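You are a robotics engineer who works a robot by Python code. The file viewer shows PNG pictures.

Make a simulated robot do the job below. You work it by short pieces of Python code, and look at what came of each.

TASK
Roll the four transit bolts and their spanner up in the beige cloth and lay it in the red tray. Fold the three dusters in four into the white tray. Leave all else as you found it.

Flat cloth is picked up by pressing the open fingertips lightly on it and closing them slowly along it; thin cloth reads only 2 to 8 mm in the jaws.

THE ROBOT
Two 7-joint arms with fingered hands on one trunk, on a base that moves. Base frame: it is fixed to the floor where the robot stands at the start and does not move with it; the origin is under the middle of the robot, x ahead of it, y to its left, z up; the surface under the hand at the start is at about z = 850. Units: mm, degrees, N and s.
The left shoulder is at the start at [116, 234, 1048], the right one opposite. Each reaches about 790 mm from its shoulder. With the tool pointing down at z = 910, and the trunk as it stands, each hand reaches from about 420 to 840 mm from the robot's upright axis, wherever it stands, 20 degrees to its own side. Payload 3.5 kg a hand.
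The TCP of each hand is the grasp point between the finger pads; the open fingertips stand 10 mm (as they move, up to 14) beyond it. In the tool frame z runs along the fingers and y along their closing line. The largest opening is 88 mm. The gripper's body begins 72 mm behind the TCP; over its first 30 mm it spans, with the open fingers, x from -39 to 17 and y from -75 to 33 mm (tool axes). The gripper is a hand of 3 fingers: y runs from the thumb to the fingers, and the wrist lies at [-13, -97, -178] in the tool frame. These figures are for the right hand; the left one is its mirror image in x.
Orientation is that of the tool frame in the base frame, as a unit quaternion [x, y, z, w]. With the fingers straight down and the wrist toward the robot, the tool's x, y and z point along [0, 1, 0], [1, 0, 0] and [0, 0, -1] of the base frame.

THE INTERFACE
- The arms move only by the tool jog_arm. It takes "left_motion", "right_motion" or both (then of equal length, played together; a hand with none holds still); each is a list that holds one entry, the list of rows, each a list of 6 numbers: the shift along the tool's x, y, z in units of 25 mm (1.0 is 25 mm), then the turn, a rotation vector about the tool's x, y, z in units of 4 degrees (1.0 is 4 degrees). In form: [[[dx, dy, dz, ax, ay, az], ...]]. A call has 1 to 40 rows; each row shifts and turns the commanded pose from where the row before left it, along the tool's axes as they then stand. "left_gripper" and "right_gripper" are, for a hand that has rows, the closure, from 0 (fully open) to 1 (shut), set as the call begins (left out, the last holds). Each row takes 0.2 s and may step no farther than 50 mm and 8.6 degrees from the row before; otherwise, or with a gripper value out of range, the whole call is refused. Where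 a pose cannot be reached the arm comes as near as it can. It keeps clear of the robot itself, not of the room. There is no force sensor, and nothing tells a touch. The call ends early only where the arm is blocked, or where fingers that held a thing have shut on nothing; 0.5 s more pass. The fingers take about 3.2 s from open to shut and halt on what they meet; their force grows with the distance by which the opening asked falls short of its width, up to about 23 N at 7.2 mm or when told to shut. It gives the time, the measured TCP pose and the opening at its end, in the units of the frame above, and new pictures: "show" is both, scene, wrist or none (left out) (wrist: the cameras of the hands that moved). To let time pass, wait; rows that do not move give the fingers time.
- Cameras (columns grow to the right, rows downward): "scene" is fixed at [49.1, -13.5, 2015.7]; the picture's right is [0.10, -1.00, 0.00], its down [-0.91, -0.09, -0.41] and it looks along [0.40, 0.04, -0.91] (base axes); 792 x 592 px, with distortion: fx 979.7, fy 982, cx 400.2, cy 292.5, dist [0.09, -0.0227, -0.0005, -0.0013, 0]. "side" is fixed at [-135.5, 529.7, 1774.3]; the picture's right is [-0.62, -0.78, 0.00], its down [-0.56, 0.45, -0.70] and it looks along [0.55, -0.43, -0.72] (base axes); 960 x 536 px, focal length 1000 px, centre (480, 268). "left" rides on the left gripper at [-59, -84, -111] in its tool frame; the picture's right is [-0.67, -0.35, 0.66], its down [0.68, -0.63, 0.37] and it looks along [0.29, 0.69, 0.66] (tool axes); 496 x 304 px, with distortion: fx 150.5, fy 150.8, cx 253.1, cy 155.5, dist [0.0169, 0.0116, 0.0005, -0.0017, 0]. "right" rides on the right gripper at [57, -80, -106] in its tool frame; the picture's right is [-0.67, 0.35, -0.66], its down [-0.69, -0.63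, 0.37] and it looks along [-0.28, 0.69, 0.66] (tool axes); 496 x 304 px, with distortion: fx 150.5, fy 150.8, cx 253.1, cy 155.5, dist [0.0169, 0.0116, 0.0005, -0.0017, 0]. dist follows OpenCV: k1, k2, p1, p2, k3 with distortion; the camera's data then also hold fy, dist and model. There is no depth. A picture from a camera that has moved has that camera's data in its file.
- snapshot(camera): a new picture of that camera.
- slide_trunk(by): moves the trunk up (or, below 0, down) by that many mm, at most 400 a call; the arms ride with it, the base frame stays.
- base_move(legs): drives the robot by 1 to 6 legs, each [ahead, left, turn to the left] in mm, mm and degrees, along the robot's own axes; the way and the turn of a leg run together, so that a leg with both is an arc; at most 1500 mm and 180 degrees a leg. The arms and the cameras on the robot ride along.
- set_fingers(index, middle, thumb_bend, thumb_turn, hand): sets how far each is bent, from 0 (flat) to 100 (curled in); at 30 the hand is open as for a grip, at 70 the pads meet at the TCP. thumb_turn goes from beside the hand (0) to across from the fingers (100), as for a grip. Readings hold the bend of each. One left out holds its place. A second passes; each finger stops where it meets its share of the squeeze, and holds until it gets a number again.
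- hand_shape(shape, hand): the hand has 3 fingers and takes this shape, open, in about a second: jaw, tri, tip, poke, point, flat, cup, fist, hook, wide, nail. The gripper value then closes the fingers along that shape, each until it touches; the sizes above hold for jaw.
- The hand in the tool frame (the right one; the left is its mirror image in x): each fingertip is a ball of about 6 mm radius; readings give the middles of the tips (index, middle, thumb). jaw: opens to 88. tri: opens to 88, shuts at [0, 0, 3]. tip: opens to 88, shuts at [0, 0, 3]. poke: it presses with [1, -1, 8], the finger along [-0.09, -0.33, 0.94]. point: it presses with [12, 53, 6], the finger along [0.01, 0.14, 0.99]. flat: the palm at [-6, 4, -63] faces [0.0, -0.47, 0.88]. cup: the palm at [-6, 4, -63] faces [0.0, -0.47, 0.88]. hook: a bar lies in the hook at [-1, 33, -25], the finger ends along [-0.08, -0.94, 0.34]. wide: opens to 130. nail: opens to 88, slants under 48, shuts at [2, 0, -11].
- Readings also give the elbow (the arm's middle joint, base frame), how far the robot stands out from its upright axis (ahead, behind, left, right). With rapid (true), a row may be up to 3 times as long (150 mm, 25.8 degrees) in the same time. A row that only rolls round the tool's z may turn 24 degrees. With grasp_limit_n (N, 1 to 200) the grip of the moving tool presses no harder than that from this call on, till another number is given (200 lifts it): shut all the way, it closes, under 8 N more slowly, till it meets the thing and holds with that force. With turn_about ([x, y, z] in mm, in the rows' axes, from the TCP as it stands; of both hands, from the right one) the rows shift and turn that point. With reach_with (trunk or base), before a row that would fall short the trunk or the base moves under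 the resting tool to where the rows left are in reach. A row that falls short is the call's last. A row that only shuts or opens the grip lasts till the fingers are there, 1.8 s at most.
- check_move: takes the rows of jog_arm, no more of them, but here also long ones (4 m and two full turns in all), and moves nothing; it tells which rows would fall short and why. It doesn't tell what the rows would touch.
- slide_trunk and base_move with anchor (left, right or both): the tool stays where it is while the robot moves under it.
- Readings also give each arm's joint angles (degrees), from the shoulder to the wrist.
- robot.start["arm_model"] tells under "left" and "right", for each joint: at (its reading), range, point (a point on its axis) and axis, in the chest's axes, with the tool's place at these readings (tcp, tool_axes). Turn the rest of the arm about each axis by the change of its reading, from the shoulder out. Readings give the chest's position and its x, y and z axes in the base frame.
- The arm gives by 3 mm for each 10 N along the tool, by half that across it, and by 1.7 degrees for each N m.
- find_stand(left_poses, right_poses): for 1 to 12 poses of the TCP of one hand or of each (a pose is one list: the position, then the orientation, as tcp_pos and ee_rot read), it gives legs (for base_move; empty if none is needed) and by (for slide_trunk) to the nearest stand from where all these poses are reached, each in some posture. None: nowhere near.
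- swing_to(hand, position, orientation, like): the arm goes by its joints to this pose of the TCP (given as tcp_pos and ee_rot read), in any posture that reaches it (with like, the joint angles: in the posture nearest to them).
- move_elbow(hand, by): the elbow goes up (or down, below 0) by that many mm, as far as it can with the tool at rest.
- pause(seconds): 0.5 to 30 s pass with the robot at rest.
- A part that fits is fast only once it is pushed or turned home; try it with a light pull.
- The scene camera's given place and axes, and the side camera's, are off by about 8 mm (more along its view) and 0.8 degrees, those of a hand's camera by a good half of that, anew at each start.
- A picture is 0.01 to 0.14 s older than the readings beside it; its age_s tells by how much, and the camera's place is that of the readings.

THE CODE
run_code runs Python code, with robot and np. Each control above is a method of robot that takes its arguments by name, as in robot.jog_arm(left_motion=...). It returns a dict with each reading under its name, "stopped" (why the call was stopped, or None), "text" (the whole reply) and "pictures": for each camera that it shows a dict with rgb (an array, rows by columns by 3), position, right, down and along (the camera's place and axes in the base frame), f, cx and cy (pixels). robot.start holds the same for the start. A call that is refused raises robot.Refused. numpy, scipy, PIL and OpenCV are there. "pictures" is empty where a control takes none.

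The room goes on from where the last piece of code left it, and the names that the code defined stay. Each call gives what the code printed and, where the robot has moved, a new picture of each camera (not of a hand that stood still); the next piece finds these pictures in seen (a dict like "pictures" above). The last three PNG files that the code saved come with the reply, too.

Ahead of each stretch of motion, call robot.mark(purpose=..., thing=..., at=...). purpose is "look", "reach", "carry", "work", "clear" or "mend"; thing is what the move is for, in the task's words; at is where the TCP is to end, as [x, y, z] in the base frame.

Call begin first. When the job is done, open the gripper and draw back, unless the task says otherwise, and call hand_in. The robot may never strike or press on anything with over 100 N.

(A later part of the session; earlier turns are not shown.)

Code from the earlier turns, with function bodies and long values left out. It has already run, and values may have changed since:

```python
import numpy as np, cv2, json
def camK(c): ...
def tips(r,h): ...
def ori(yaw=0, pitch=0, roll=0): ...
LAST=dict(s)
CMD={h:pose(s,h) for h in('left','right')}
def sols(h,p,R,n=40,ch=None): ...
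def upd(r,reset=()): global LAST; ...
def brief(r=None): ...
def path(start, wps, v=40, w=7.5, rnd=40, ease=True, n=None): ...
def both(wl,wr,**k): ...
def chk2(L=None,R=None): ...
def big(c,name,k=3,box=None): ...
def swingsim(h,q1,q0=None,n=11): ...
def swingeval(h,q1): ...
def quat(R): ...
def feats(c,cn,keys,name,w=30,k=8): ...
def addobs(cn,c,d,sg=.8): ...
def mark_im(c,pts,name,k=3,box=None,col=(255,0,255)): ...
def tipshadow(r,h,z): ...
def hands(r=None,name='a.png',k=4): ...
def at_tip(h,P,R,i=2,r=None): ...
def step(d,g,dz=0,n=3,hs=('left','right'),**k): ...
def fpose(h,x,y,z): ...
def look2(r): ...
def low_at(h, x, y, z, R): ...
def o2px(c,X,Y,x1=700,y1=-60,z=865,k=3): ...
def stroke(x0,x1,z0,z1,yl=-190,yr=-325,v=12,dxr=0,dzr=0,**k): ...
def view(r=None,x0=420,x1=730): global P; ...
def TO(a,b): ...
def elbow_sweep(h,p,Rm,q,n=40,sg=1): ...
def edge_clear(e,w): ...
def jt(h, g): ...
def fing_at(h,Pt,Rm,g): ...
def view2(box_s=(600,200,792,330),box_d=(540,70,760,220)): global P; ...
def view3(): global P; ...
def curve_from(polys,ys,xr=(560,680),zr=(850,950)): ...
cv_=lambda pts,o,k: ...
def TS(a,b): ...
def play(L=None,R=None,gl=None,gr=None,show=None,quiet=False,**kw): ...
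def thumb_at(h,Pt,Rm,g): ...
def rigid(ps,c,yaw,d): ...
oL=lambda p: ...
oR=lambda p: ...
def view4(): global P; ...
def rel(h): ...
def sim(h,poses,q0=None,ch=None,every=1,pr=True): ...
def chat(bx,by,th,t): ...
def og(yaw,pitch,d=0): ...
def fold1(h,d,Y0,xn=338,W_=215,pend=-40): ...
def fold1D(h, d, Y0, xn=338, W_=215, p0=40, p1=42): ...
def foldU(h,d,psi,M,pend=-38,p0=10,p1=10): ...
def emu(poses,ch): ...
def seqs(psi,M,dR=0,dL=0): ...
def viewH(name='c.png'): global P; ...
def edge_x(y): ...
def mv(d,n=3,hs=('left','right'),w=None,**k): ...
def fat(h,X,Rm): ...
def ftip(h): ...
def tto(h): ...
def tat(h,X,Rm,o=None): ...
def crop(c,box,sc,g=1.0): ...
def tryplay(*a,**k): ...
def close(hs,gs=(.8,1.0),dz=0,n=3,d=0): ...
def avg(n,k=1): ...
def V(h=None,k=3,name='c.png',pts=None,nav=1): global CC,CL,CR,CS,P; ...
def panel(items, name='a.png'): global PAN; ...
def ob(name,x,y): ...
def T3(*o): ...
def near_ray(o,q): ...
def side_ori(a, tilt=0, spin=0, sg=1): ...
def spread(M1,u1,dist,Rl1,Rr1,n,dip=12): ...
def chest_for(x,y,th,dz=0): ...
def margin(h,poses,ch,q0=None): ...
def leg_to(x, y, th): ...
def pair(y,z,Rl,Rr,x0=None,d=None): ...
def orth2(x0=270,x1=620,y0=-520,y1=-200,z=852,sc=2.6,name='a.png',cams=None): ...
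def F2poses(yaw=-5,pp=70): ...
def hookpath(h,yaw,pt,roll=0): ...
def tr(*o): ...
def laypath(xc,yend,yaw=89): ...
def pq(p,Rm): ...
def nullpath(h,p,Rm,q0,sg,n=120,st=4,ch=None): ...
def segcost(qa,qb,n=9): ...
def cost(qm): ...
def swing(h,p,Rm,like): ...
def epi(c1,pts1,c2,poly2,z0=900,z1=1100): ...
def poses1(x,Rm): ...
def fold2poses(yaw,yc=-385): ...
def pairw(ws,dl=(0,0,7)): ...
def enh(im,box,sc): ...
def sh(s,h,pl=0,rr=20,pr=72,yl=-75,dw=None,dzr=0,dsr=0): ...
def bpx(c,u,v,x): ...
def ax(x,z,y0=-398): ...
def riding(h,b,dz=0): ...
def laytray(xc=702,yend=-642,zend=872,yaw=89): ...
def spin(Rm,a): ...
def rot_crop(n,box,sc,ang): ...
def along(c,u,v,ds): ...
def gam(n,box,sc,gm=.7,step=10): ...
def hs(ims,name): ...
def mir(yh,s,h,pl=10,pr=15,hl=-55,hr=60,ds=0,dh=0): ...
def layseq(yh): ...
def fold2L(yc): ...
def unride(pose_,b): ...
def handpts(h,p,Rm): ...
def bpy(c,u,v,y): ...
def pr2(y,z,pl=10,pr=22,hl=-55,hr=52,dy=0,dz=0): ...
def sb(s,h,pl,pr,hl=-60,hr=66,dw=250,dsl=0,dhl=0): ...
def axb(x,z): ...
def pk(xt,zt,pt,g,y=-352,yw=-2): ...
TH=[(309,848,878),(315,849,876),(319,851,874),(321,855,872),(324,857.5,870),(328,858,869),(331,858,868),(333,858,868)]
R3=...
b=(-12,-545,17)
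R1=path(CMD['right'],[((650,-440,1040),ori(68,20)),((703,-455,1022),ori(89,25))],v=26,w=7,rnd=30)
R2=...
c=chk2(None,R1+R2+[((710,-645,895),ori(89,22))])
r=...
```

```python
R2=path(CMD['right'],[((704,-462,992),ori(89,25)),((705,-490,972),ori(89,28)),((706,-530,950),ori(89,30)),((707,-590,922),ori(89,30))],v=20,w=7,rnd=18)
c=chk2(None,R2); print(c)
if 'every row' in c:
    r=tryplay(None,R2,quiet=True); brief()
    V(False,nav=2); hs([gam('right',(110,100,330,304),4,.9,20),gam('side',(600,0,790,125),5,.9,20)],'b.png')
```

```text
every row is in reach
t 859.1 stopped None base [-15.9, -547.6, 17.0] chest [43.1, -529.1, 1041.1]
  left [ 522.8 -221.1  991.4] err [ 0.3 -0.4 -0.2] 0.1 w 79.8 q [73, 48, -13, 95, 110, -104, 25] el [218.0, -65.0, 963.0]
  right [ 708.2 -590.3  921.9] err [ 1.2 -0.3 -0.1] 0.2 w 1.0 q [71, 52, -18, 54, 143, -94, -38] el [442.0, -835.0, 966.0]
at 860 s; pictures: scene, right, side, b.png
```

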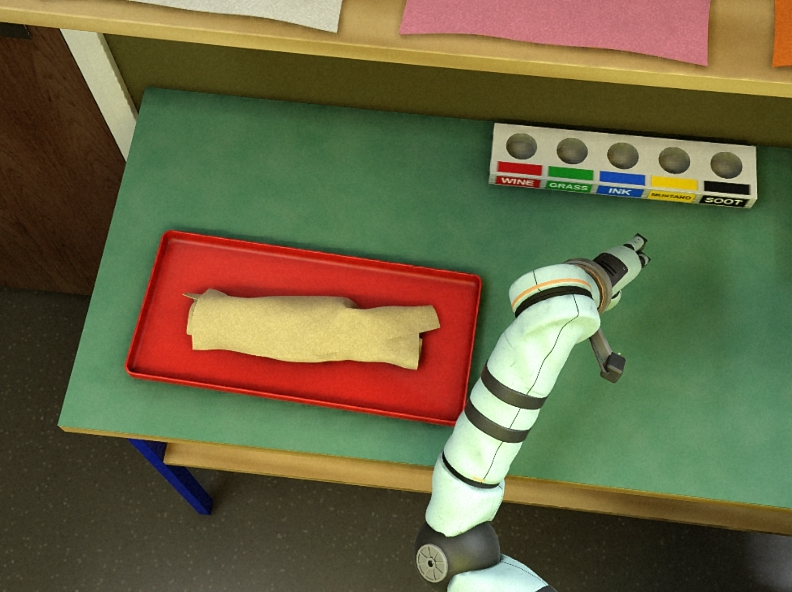

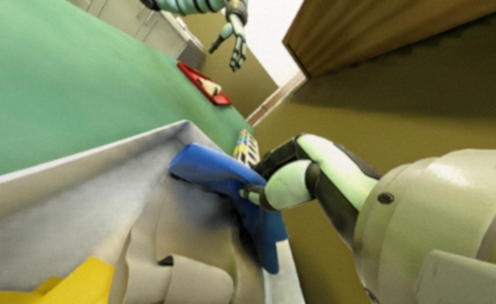

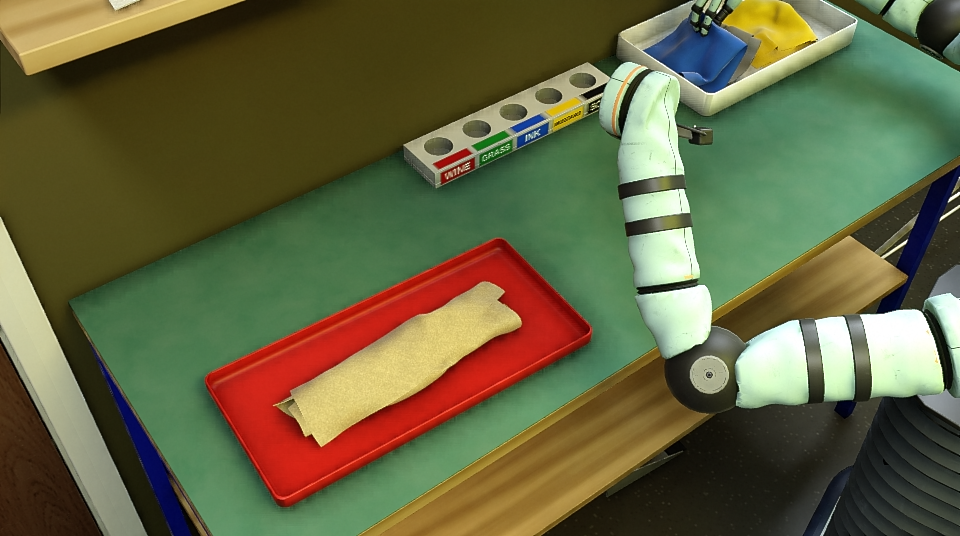

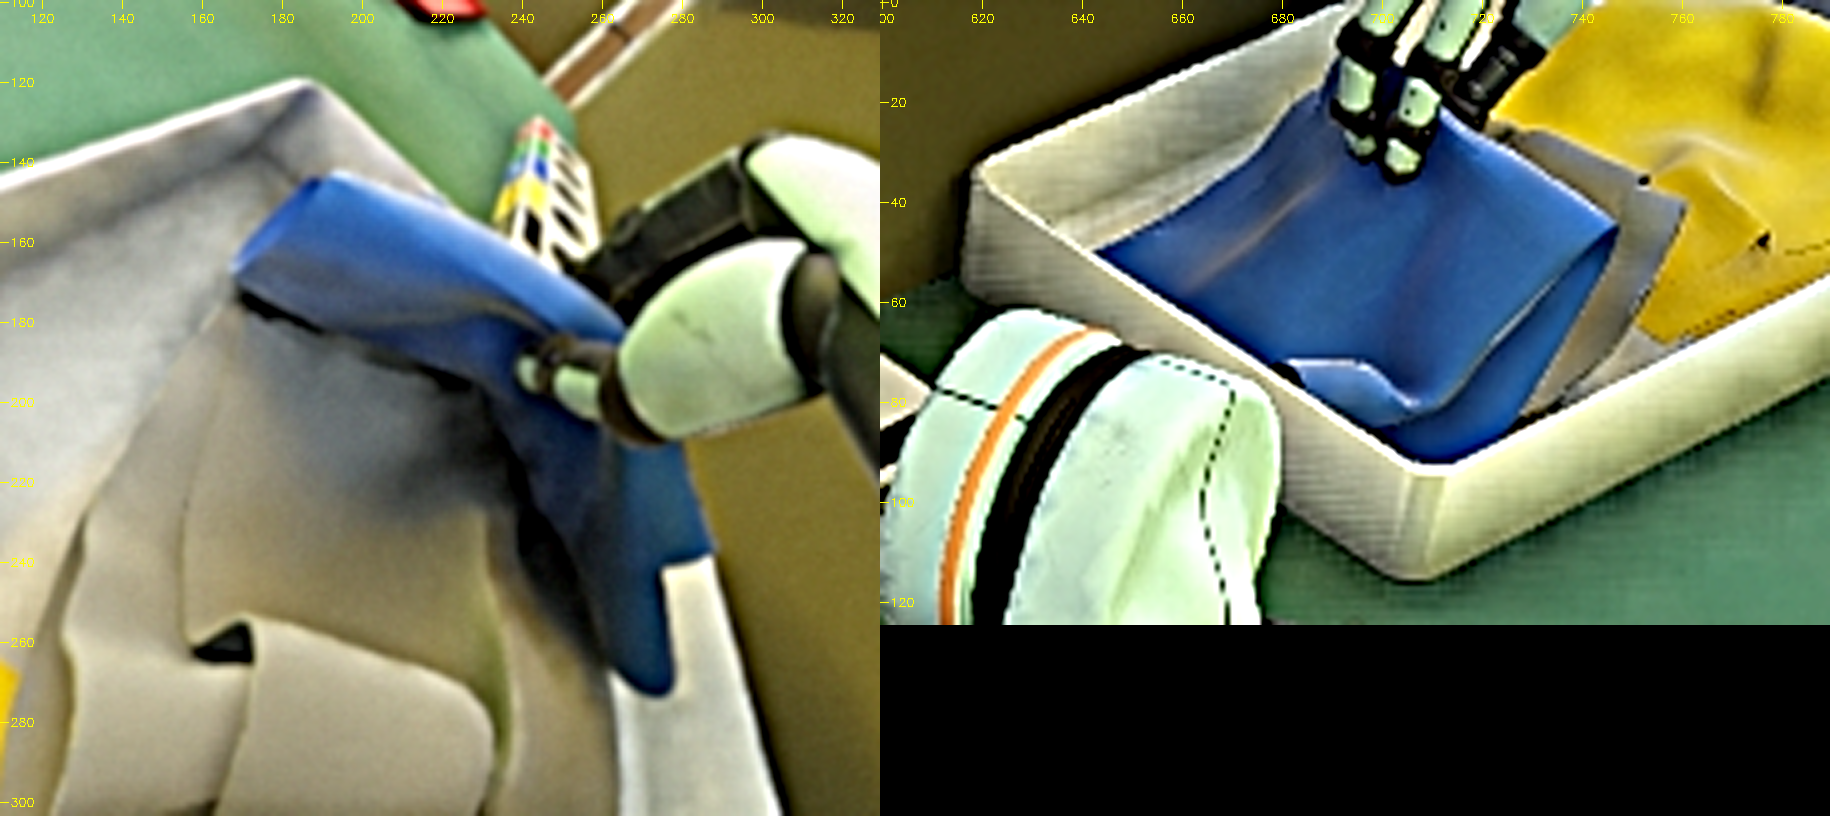

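```python
R2=path(CMD['right'],[((708,-616,905),ori(89,26)),((709,-638,894),ori(89,20))],v=12,w=6,rnd=10)
c=chk2(None,R2); print(c)
if 'every row' in c:
    r=tryplay(None,R2,quiet=True); brief()
    V(False,nav=2); hs([gam('right',(110,90,330,304),4,.9,20),gam('side',(600,0,790,125),5,.9,20)],'b.png')
```

```text
every row is in reach
t 864.0 stopped None base [-15.9, -547.6, 17.0] chest [43.2, -529.2, 1041.1]
  left [ 522.8 -221.2  991.4] err [ 0.3 -0.5 -0.2] 0.1 w 79.8 q [73, 48, -13, 95, 110, -104, 25] el [218.0, -65.0, 963.0]
  right [ 710.7 -638.5  893.9] err [ 1.7 -0.5 -0.1] 0.3 w 1.0 q [72, 56, -23, 52, 143, -100, -38] el [440.0, -850.0, 979.0]
at 865 s; pictures: scene, right, side, b.png
```

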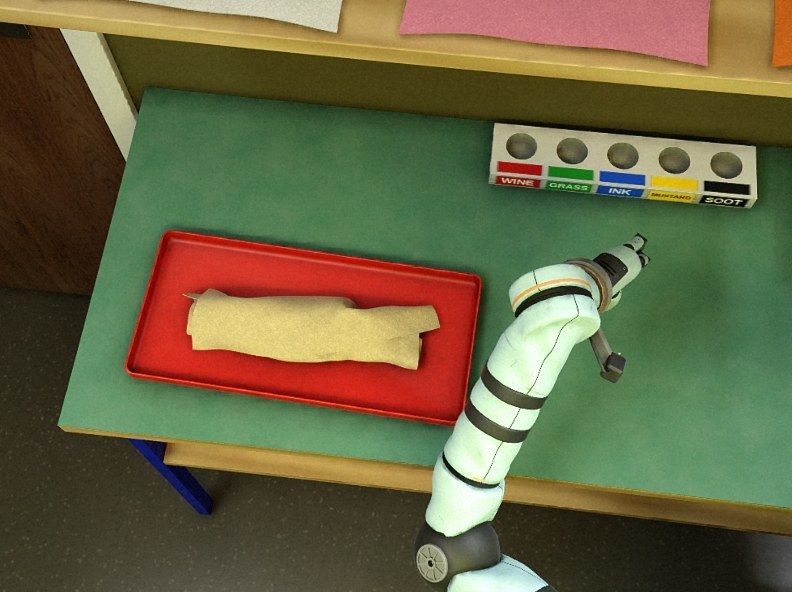

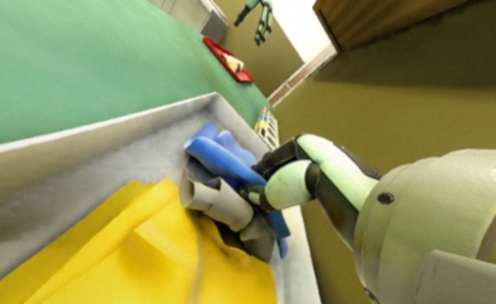

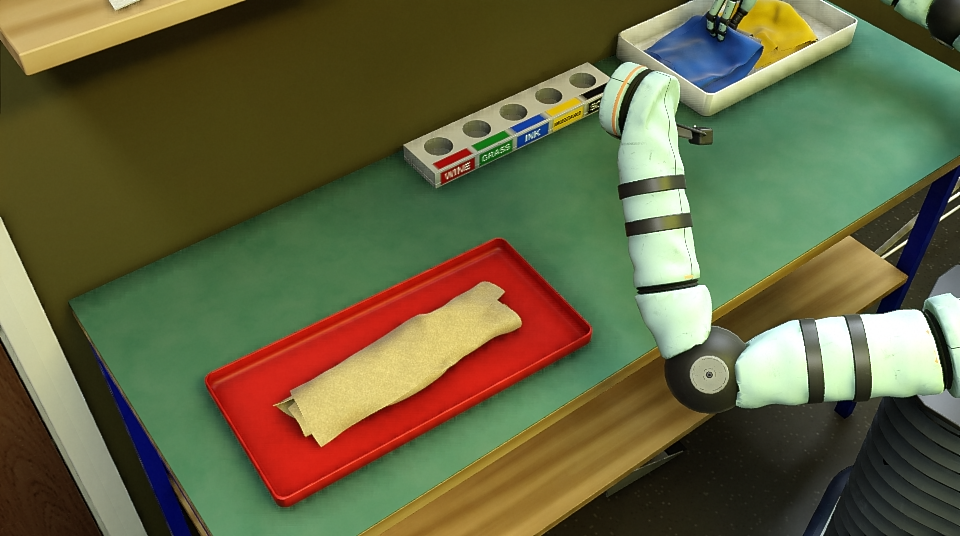

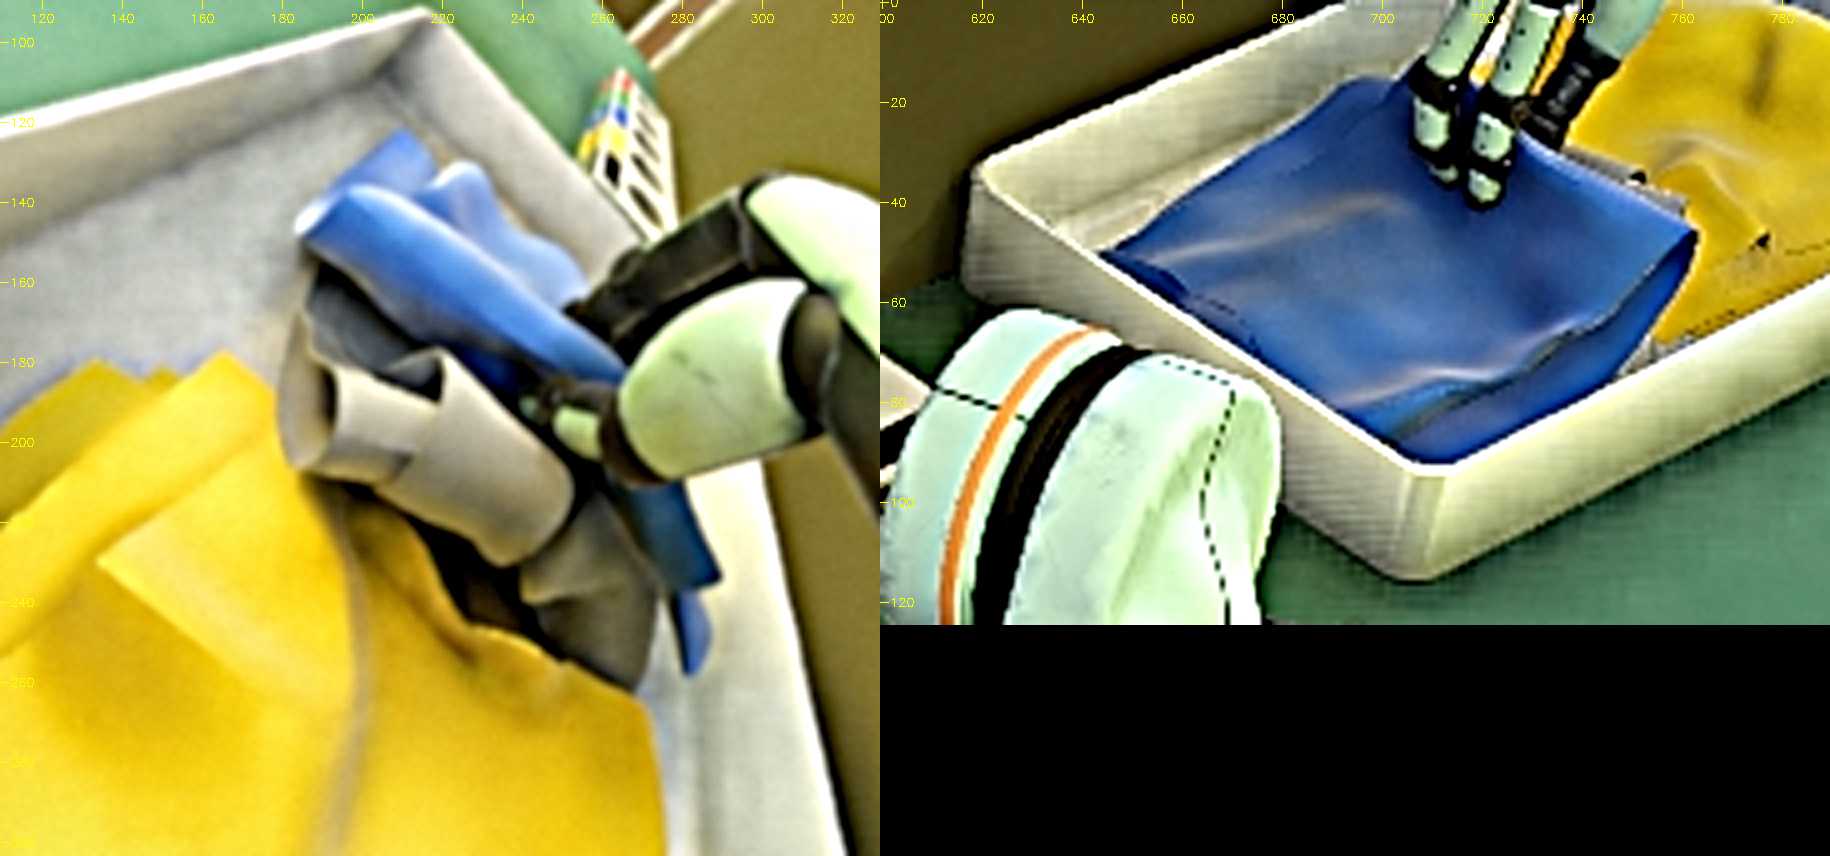

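```python
print(brief())
f0=tips(LAST,'right')[:2].mean(0)
print(f0, tips(LAST,'right'))
R2=[fing_at('right',f0+np.array([0,-8,0])*(i+1)/7,ori(89,20-(i+1)*3.6),max(.56,.98-(i+1)*.0625)) for i in range(7)]
R3=path(R2[-1],[(R2[-1][0]+[-2,-3,45],ori(89,0)),((640,-640,985),ori(70,10))],v=26,w=6,rnd=25)
for p in R2+R3: print(np.round(p[0]))
print(chk2(None,R2+R3))
```

```text
t 864.0 stopped None base [-15.9, -547.6, 17.0] chest [43.2, -529.2, 1041.1]
  left [ 522.8 -221.2  991.4] err [ 0.3 -0.5 -0.2] 0.1 w 79.8 q [73, 48, -13, 95, 110, -104, 25] el [218.0, -65.0, 963.0]
  right [ 710.7 -638.5  893.9] err [ 1.7 -0.5 -0.1] 0.3 w 1.0 q [72, 56, -23, 52, 143, -100, -38] el [440.0, -850.0, 979.0]
None
[ 713.5 -633.4  893.4] [[ 705.9 -633.   892.7]
 [ 721.1 -633.9  894.2]
 [ 707.8 -644.9  890.2]]
[ 711. -645.  894.]
[ 711. -649.  894.]
[ 711. -652.  895.]
[ 711. -656.  895.]
[ 711. -660.  896.]
[ 711. -664.  898.]
[ 711. -666.  899.]
[ 710. -667.  913.]
[ 708. -668.  935.]
[ 696. -664.  951.]
[ 679. -656.  962.]
[ 661. -649.  973.]
[ 646. -643.  981.]
[ 640. -640.  985.]
every row is in reach
at 867 s; pictures: scene, side
```

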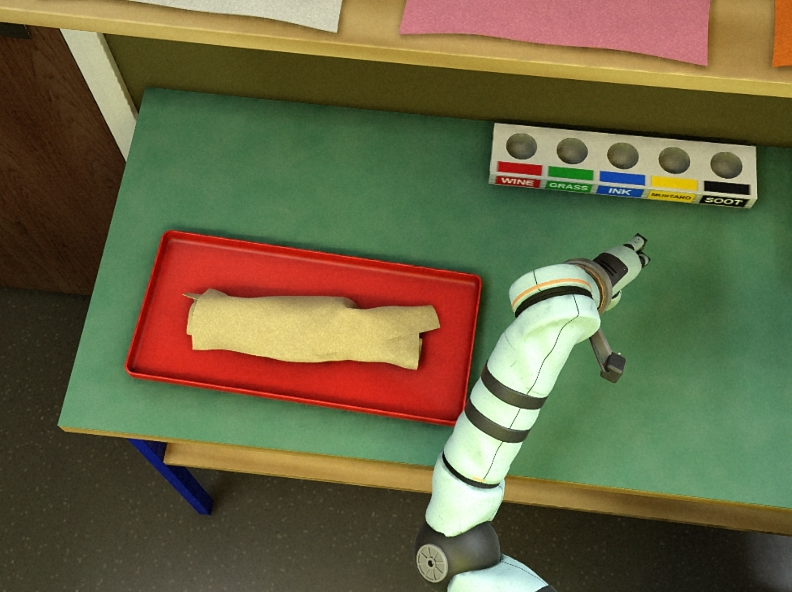

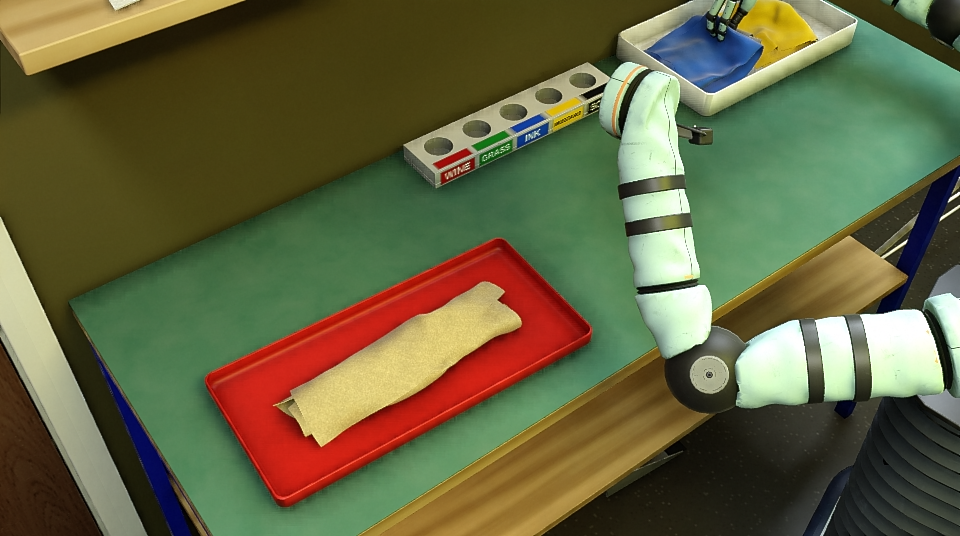

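```python
robot.mark(purpose='clear',thing='blue duster',at=[640,-640,985])
r=tryplay(None,R2+R3,gr=.56,quiet=True)
brief()
V(False,nav=3)
hs([gam('side',(600,0,870,125),4,.8,20)],'a.png')
hs([gam('right',(0,0,496,304),2,.8,50)],'b.png')
```

```text
t 870.6 stopped None base [-15.9, -547.6, 17.0] chest [42.8, -529.5, 1041.4]
  left [ 523.1 -221.3  991.2] err [ 0.6 -0.6 -0.4] 0.1 w 79.8 q [73, 48, -13, 95, 110, -104, 24] el [218.0, -66.0, 963.0]
  right [ 640.7 -640.2  984.5] err [ 0.7 -0.2 -0.5] 0.4 w 38.0 q [69, 77, -26, 91, 130, -83, -1] el [398.0, -931.0, 1035.0]
at 872 s; pictures: scene, right, side, a.png, b.png
```

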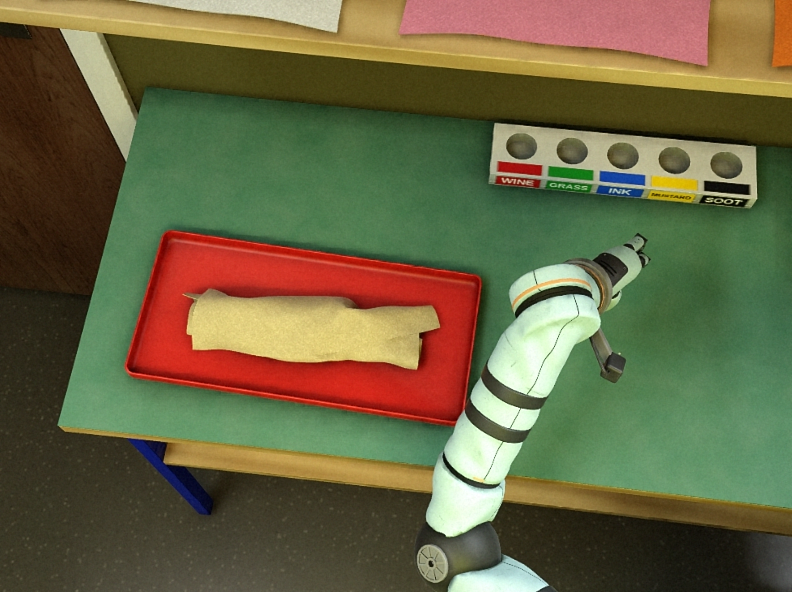

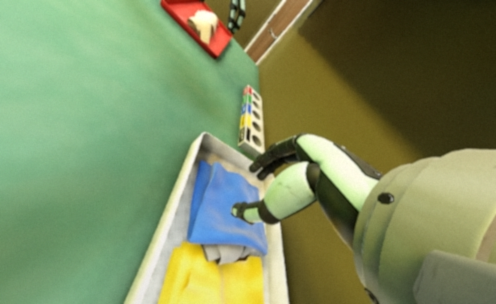

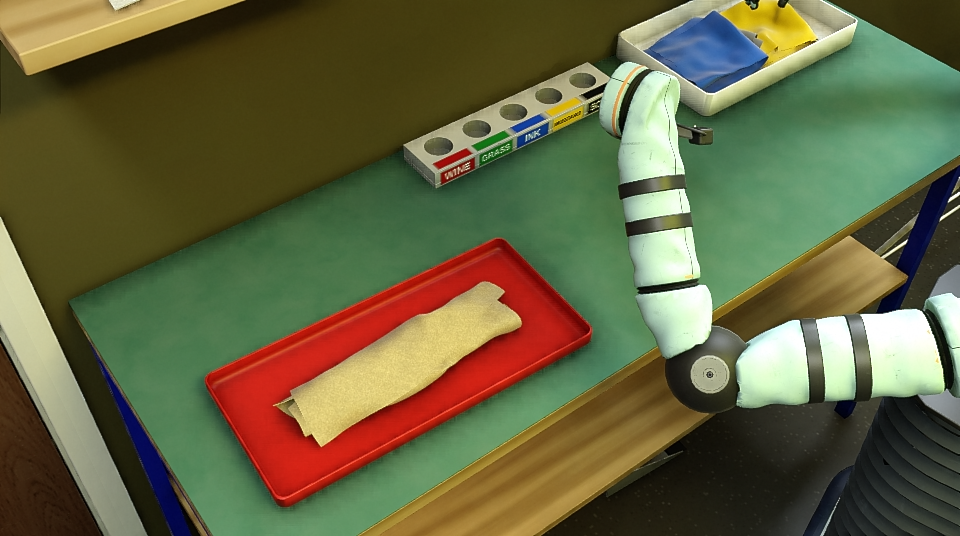

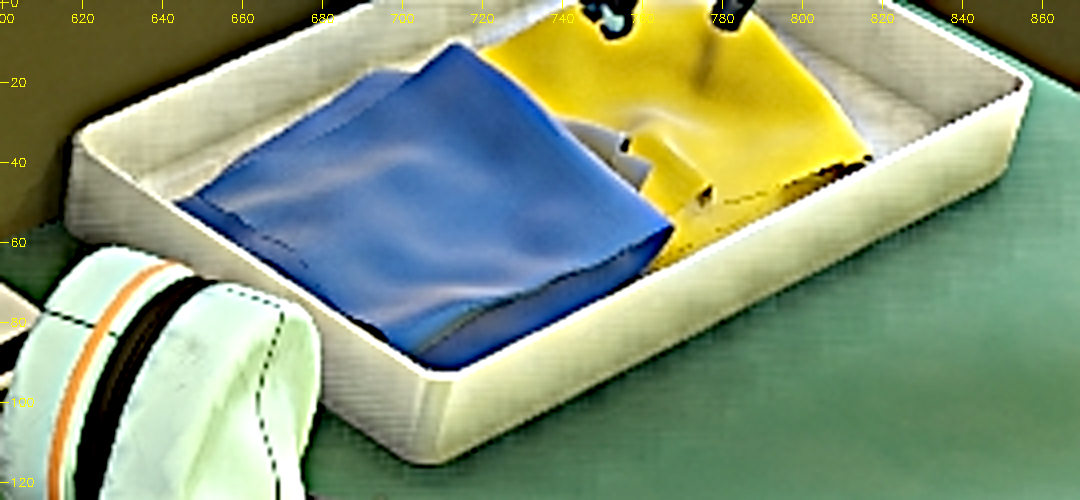

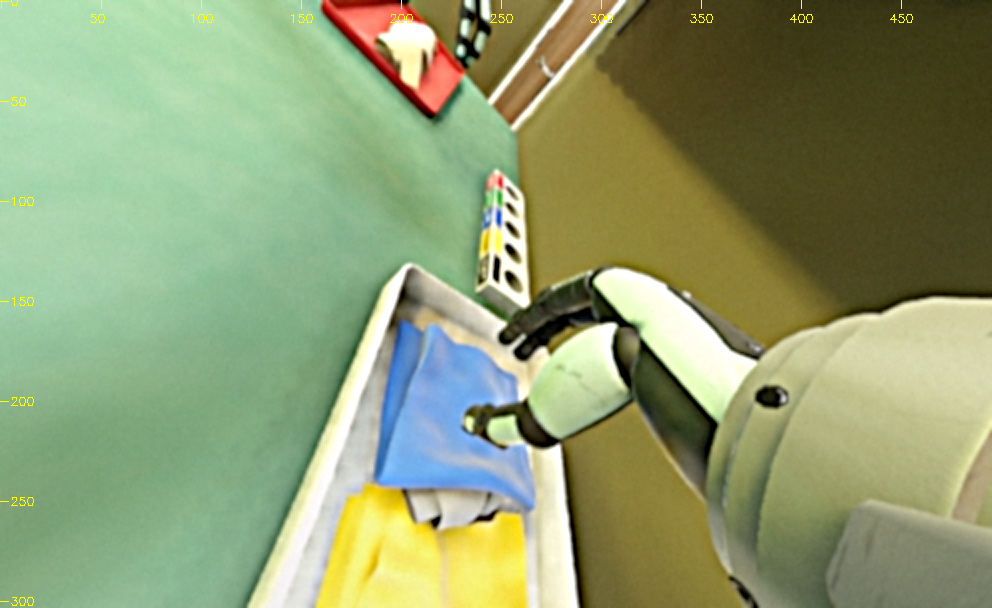

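```python
R4=path(R3[-1],[((520,-640,1010),ori(45,12))],v=30,w=6)
c=chk2(None,R4); print(c)
if 'every row' in str(c):
    robot.mark(purpose='clear',thing='blue duster',at=[520,-640,1010])
    r=tryplay(None,R4,gr=0,quiet=True)
    brief()
    V(False,nav=3)
    hs([gam('side',(600,0,870,125),4,.8,20)],'a.png')
    hs([gam('right',(0,0,496,304),2,.8,50)],'b.png')
    hs([gam('scene',(110,215,500,435),3,.8,50)],'c.png')
```

```text
every row is in reach
t 876.1 stopped None base [-15.9, -547.6, 17.0] chest [42.1, -529.6, 1041.5]
  left [ 523.  -221.2  991.2] err [ 0.5 -0.5 -0.4] 0.1 w 79.8 q [73, 48, -13, 95, 110, -104, 24] el [218.0, -66.0, 963.0]
  right [ 520.9 -640.2 1009.7] err [ 0.9 -0.2 -0.3] 0.1 w 85.0 q [59, 106, -20, 130, 110, -60, 45] el [299.0, -995.0, 1126.0]
at 878 s; pictures: scene, right, side, a.png, b.png, c.png
```

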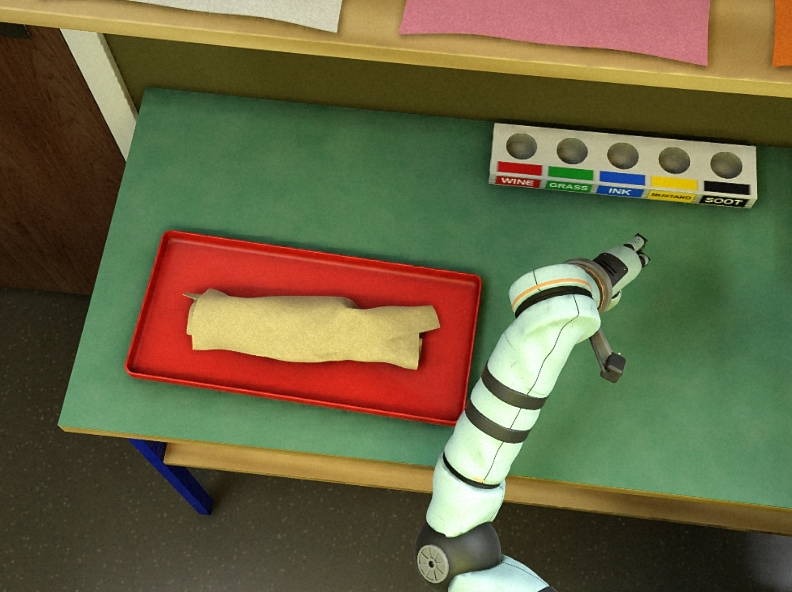

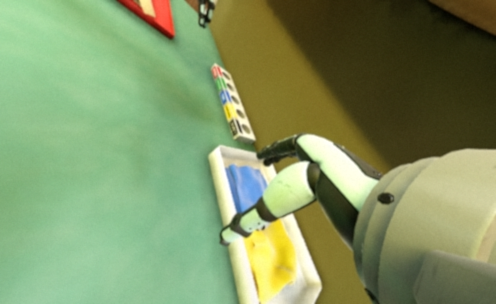

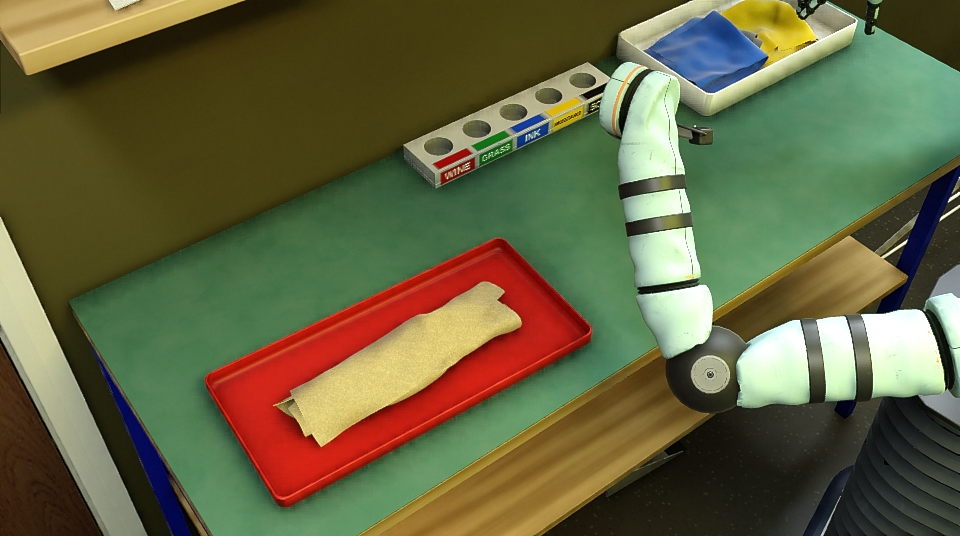

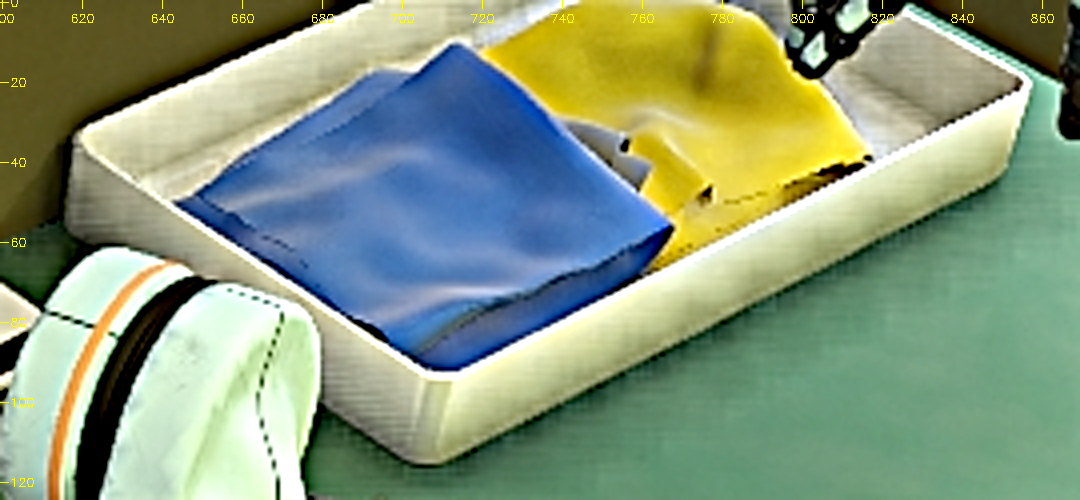

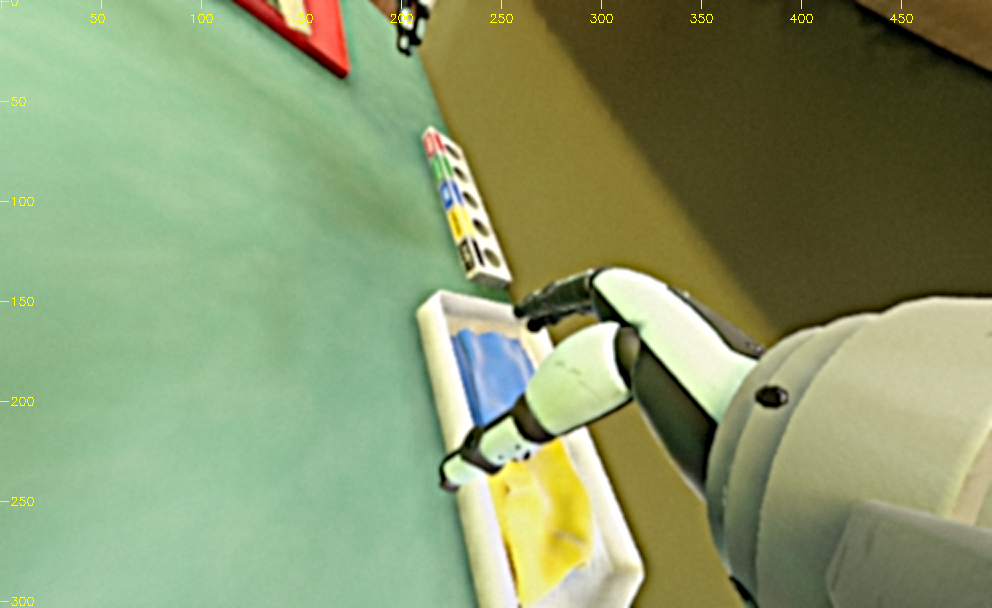

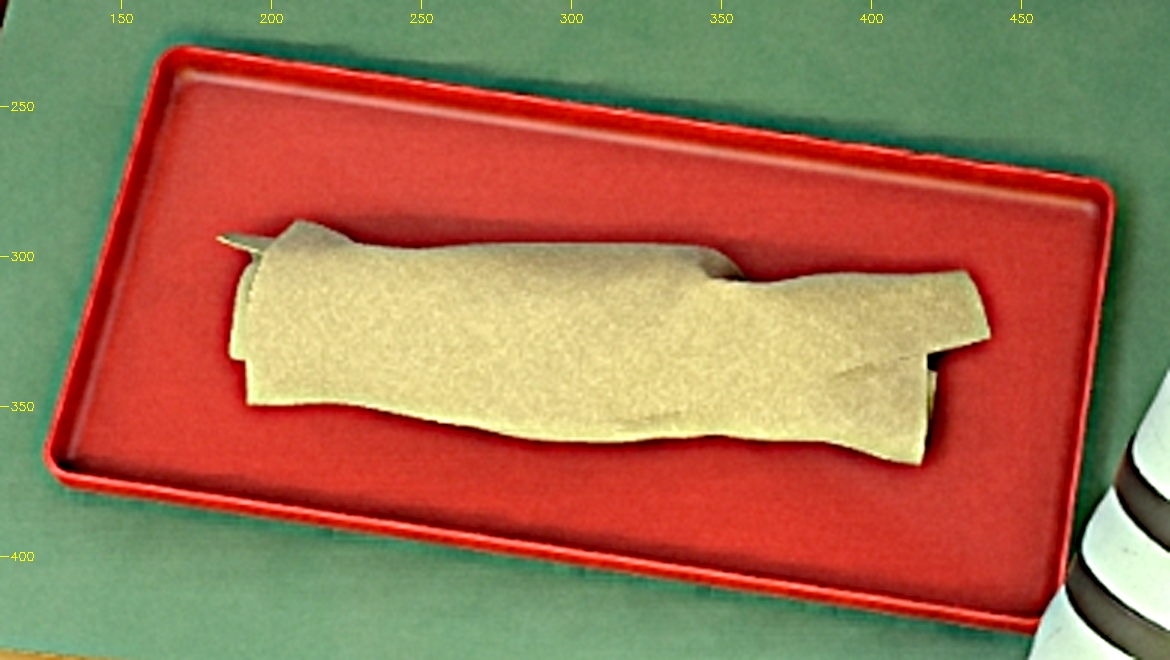

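Request:
hand_in()

```text
Handed in.
```

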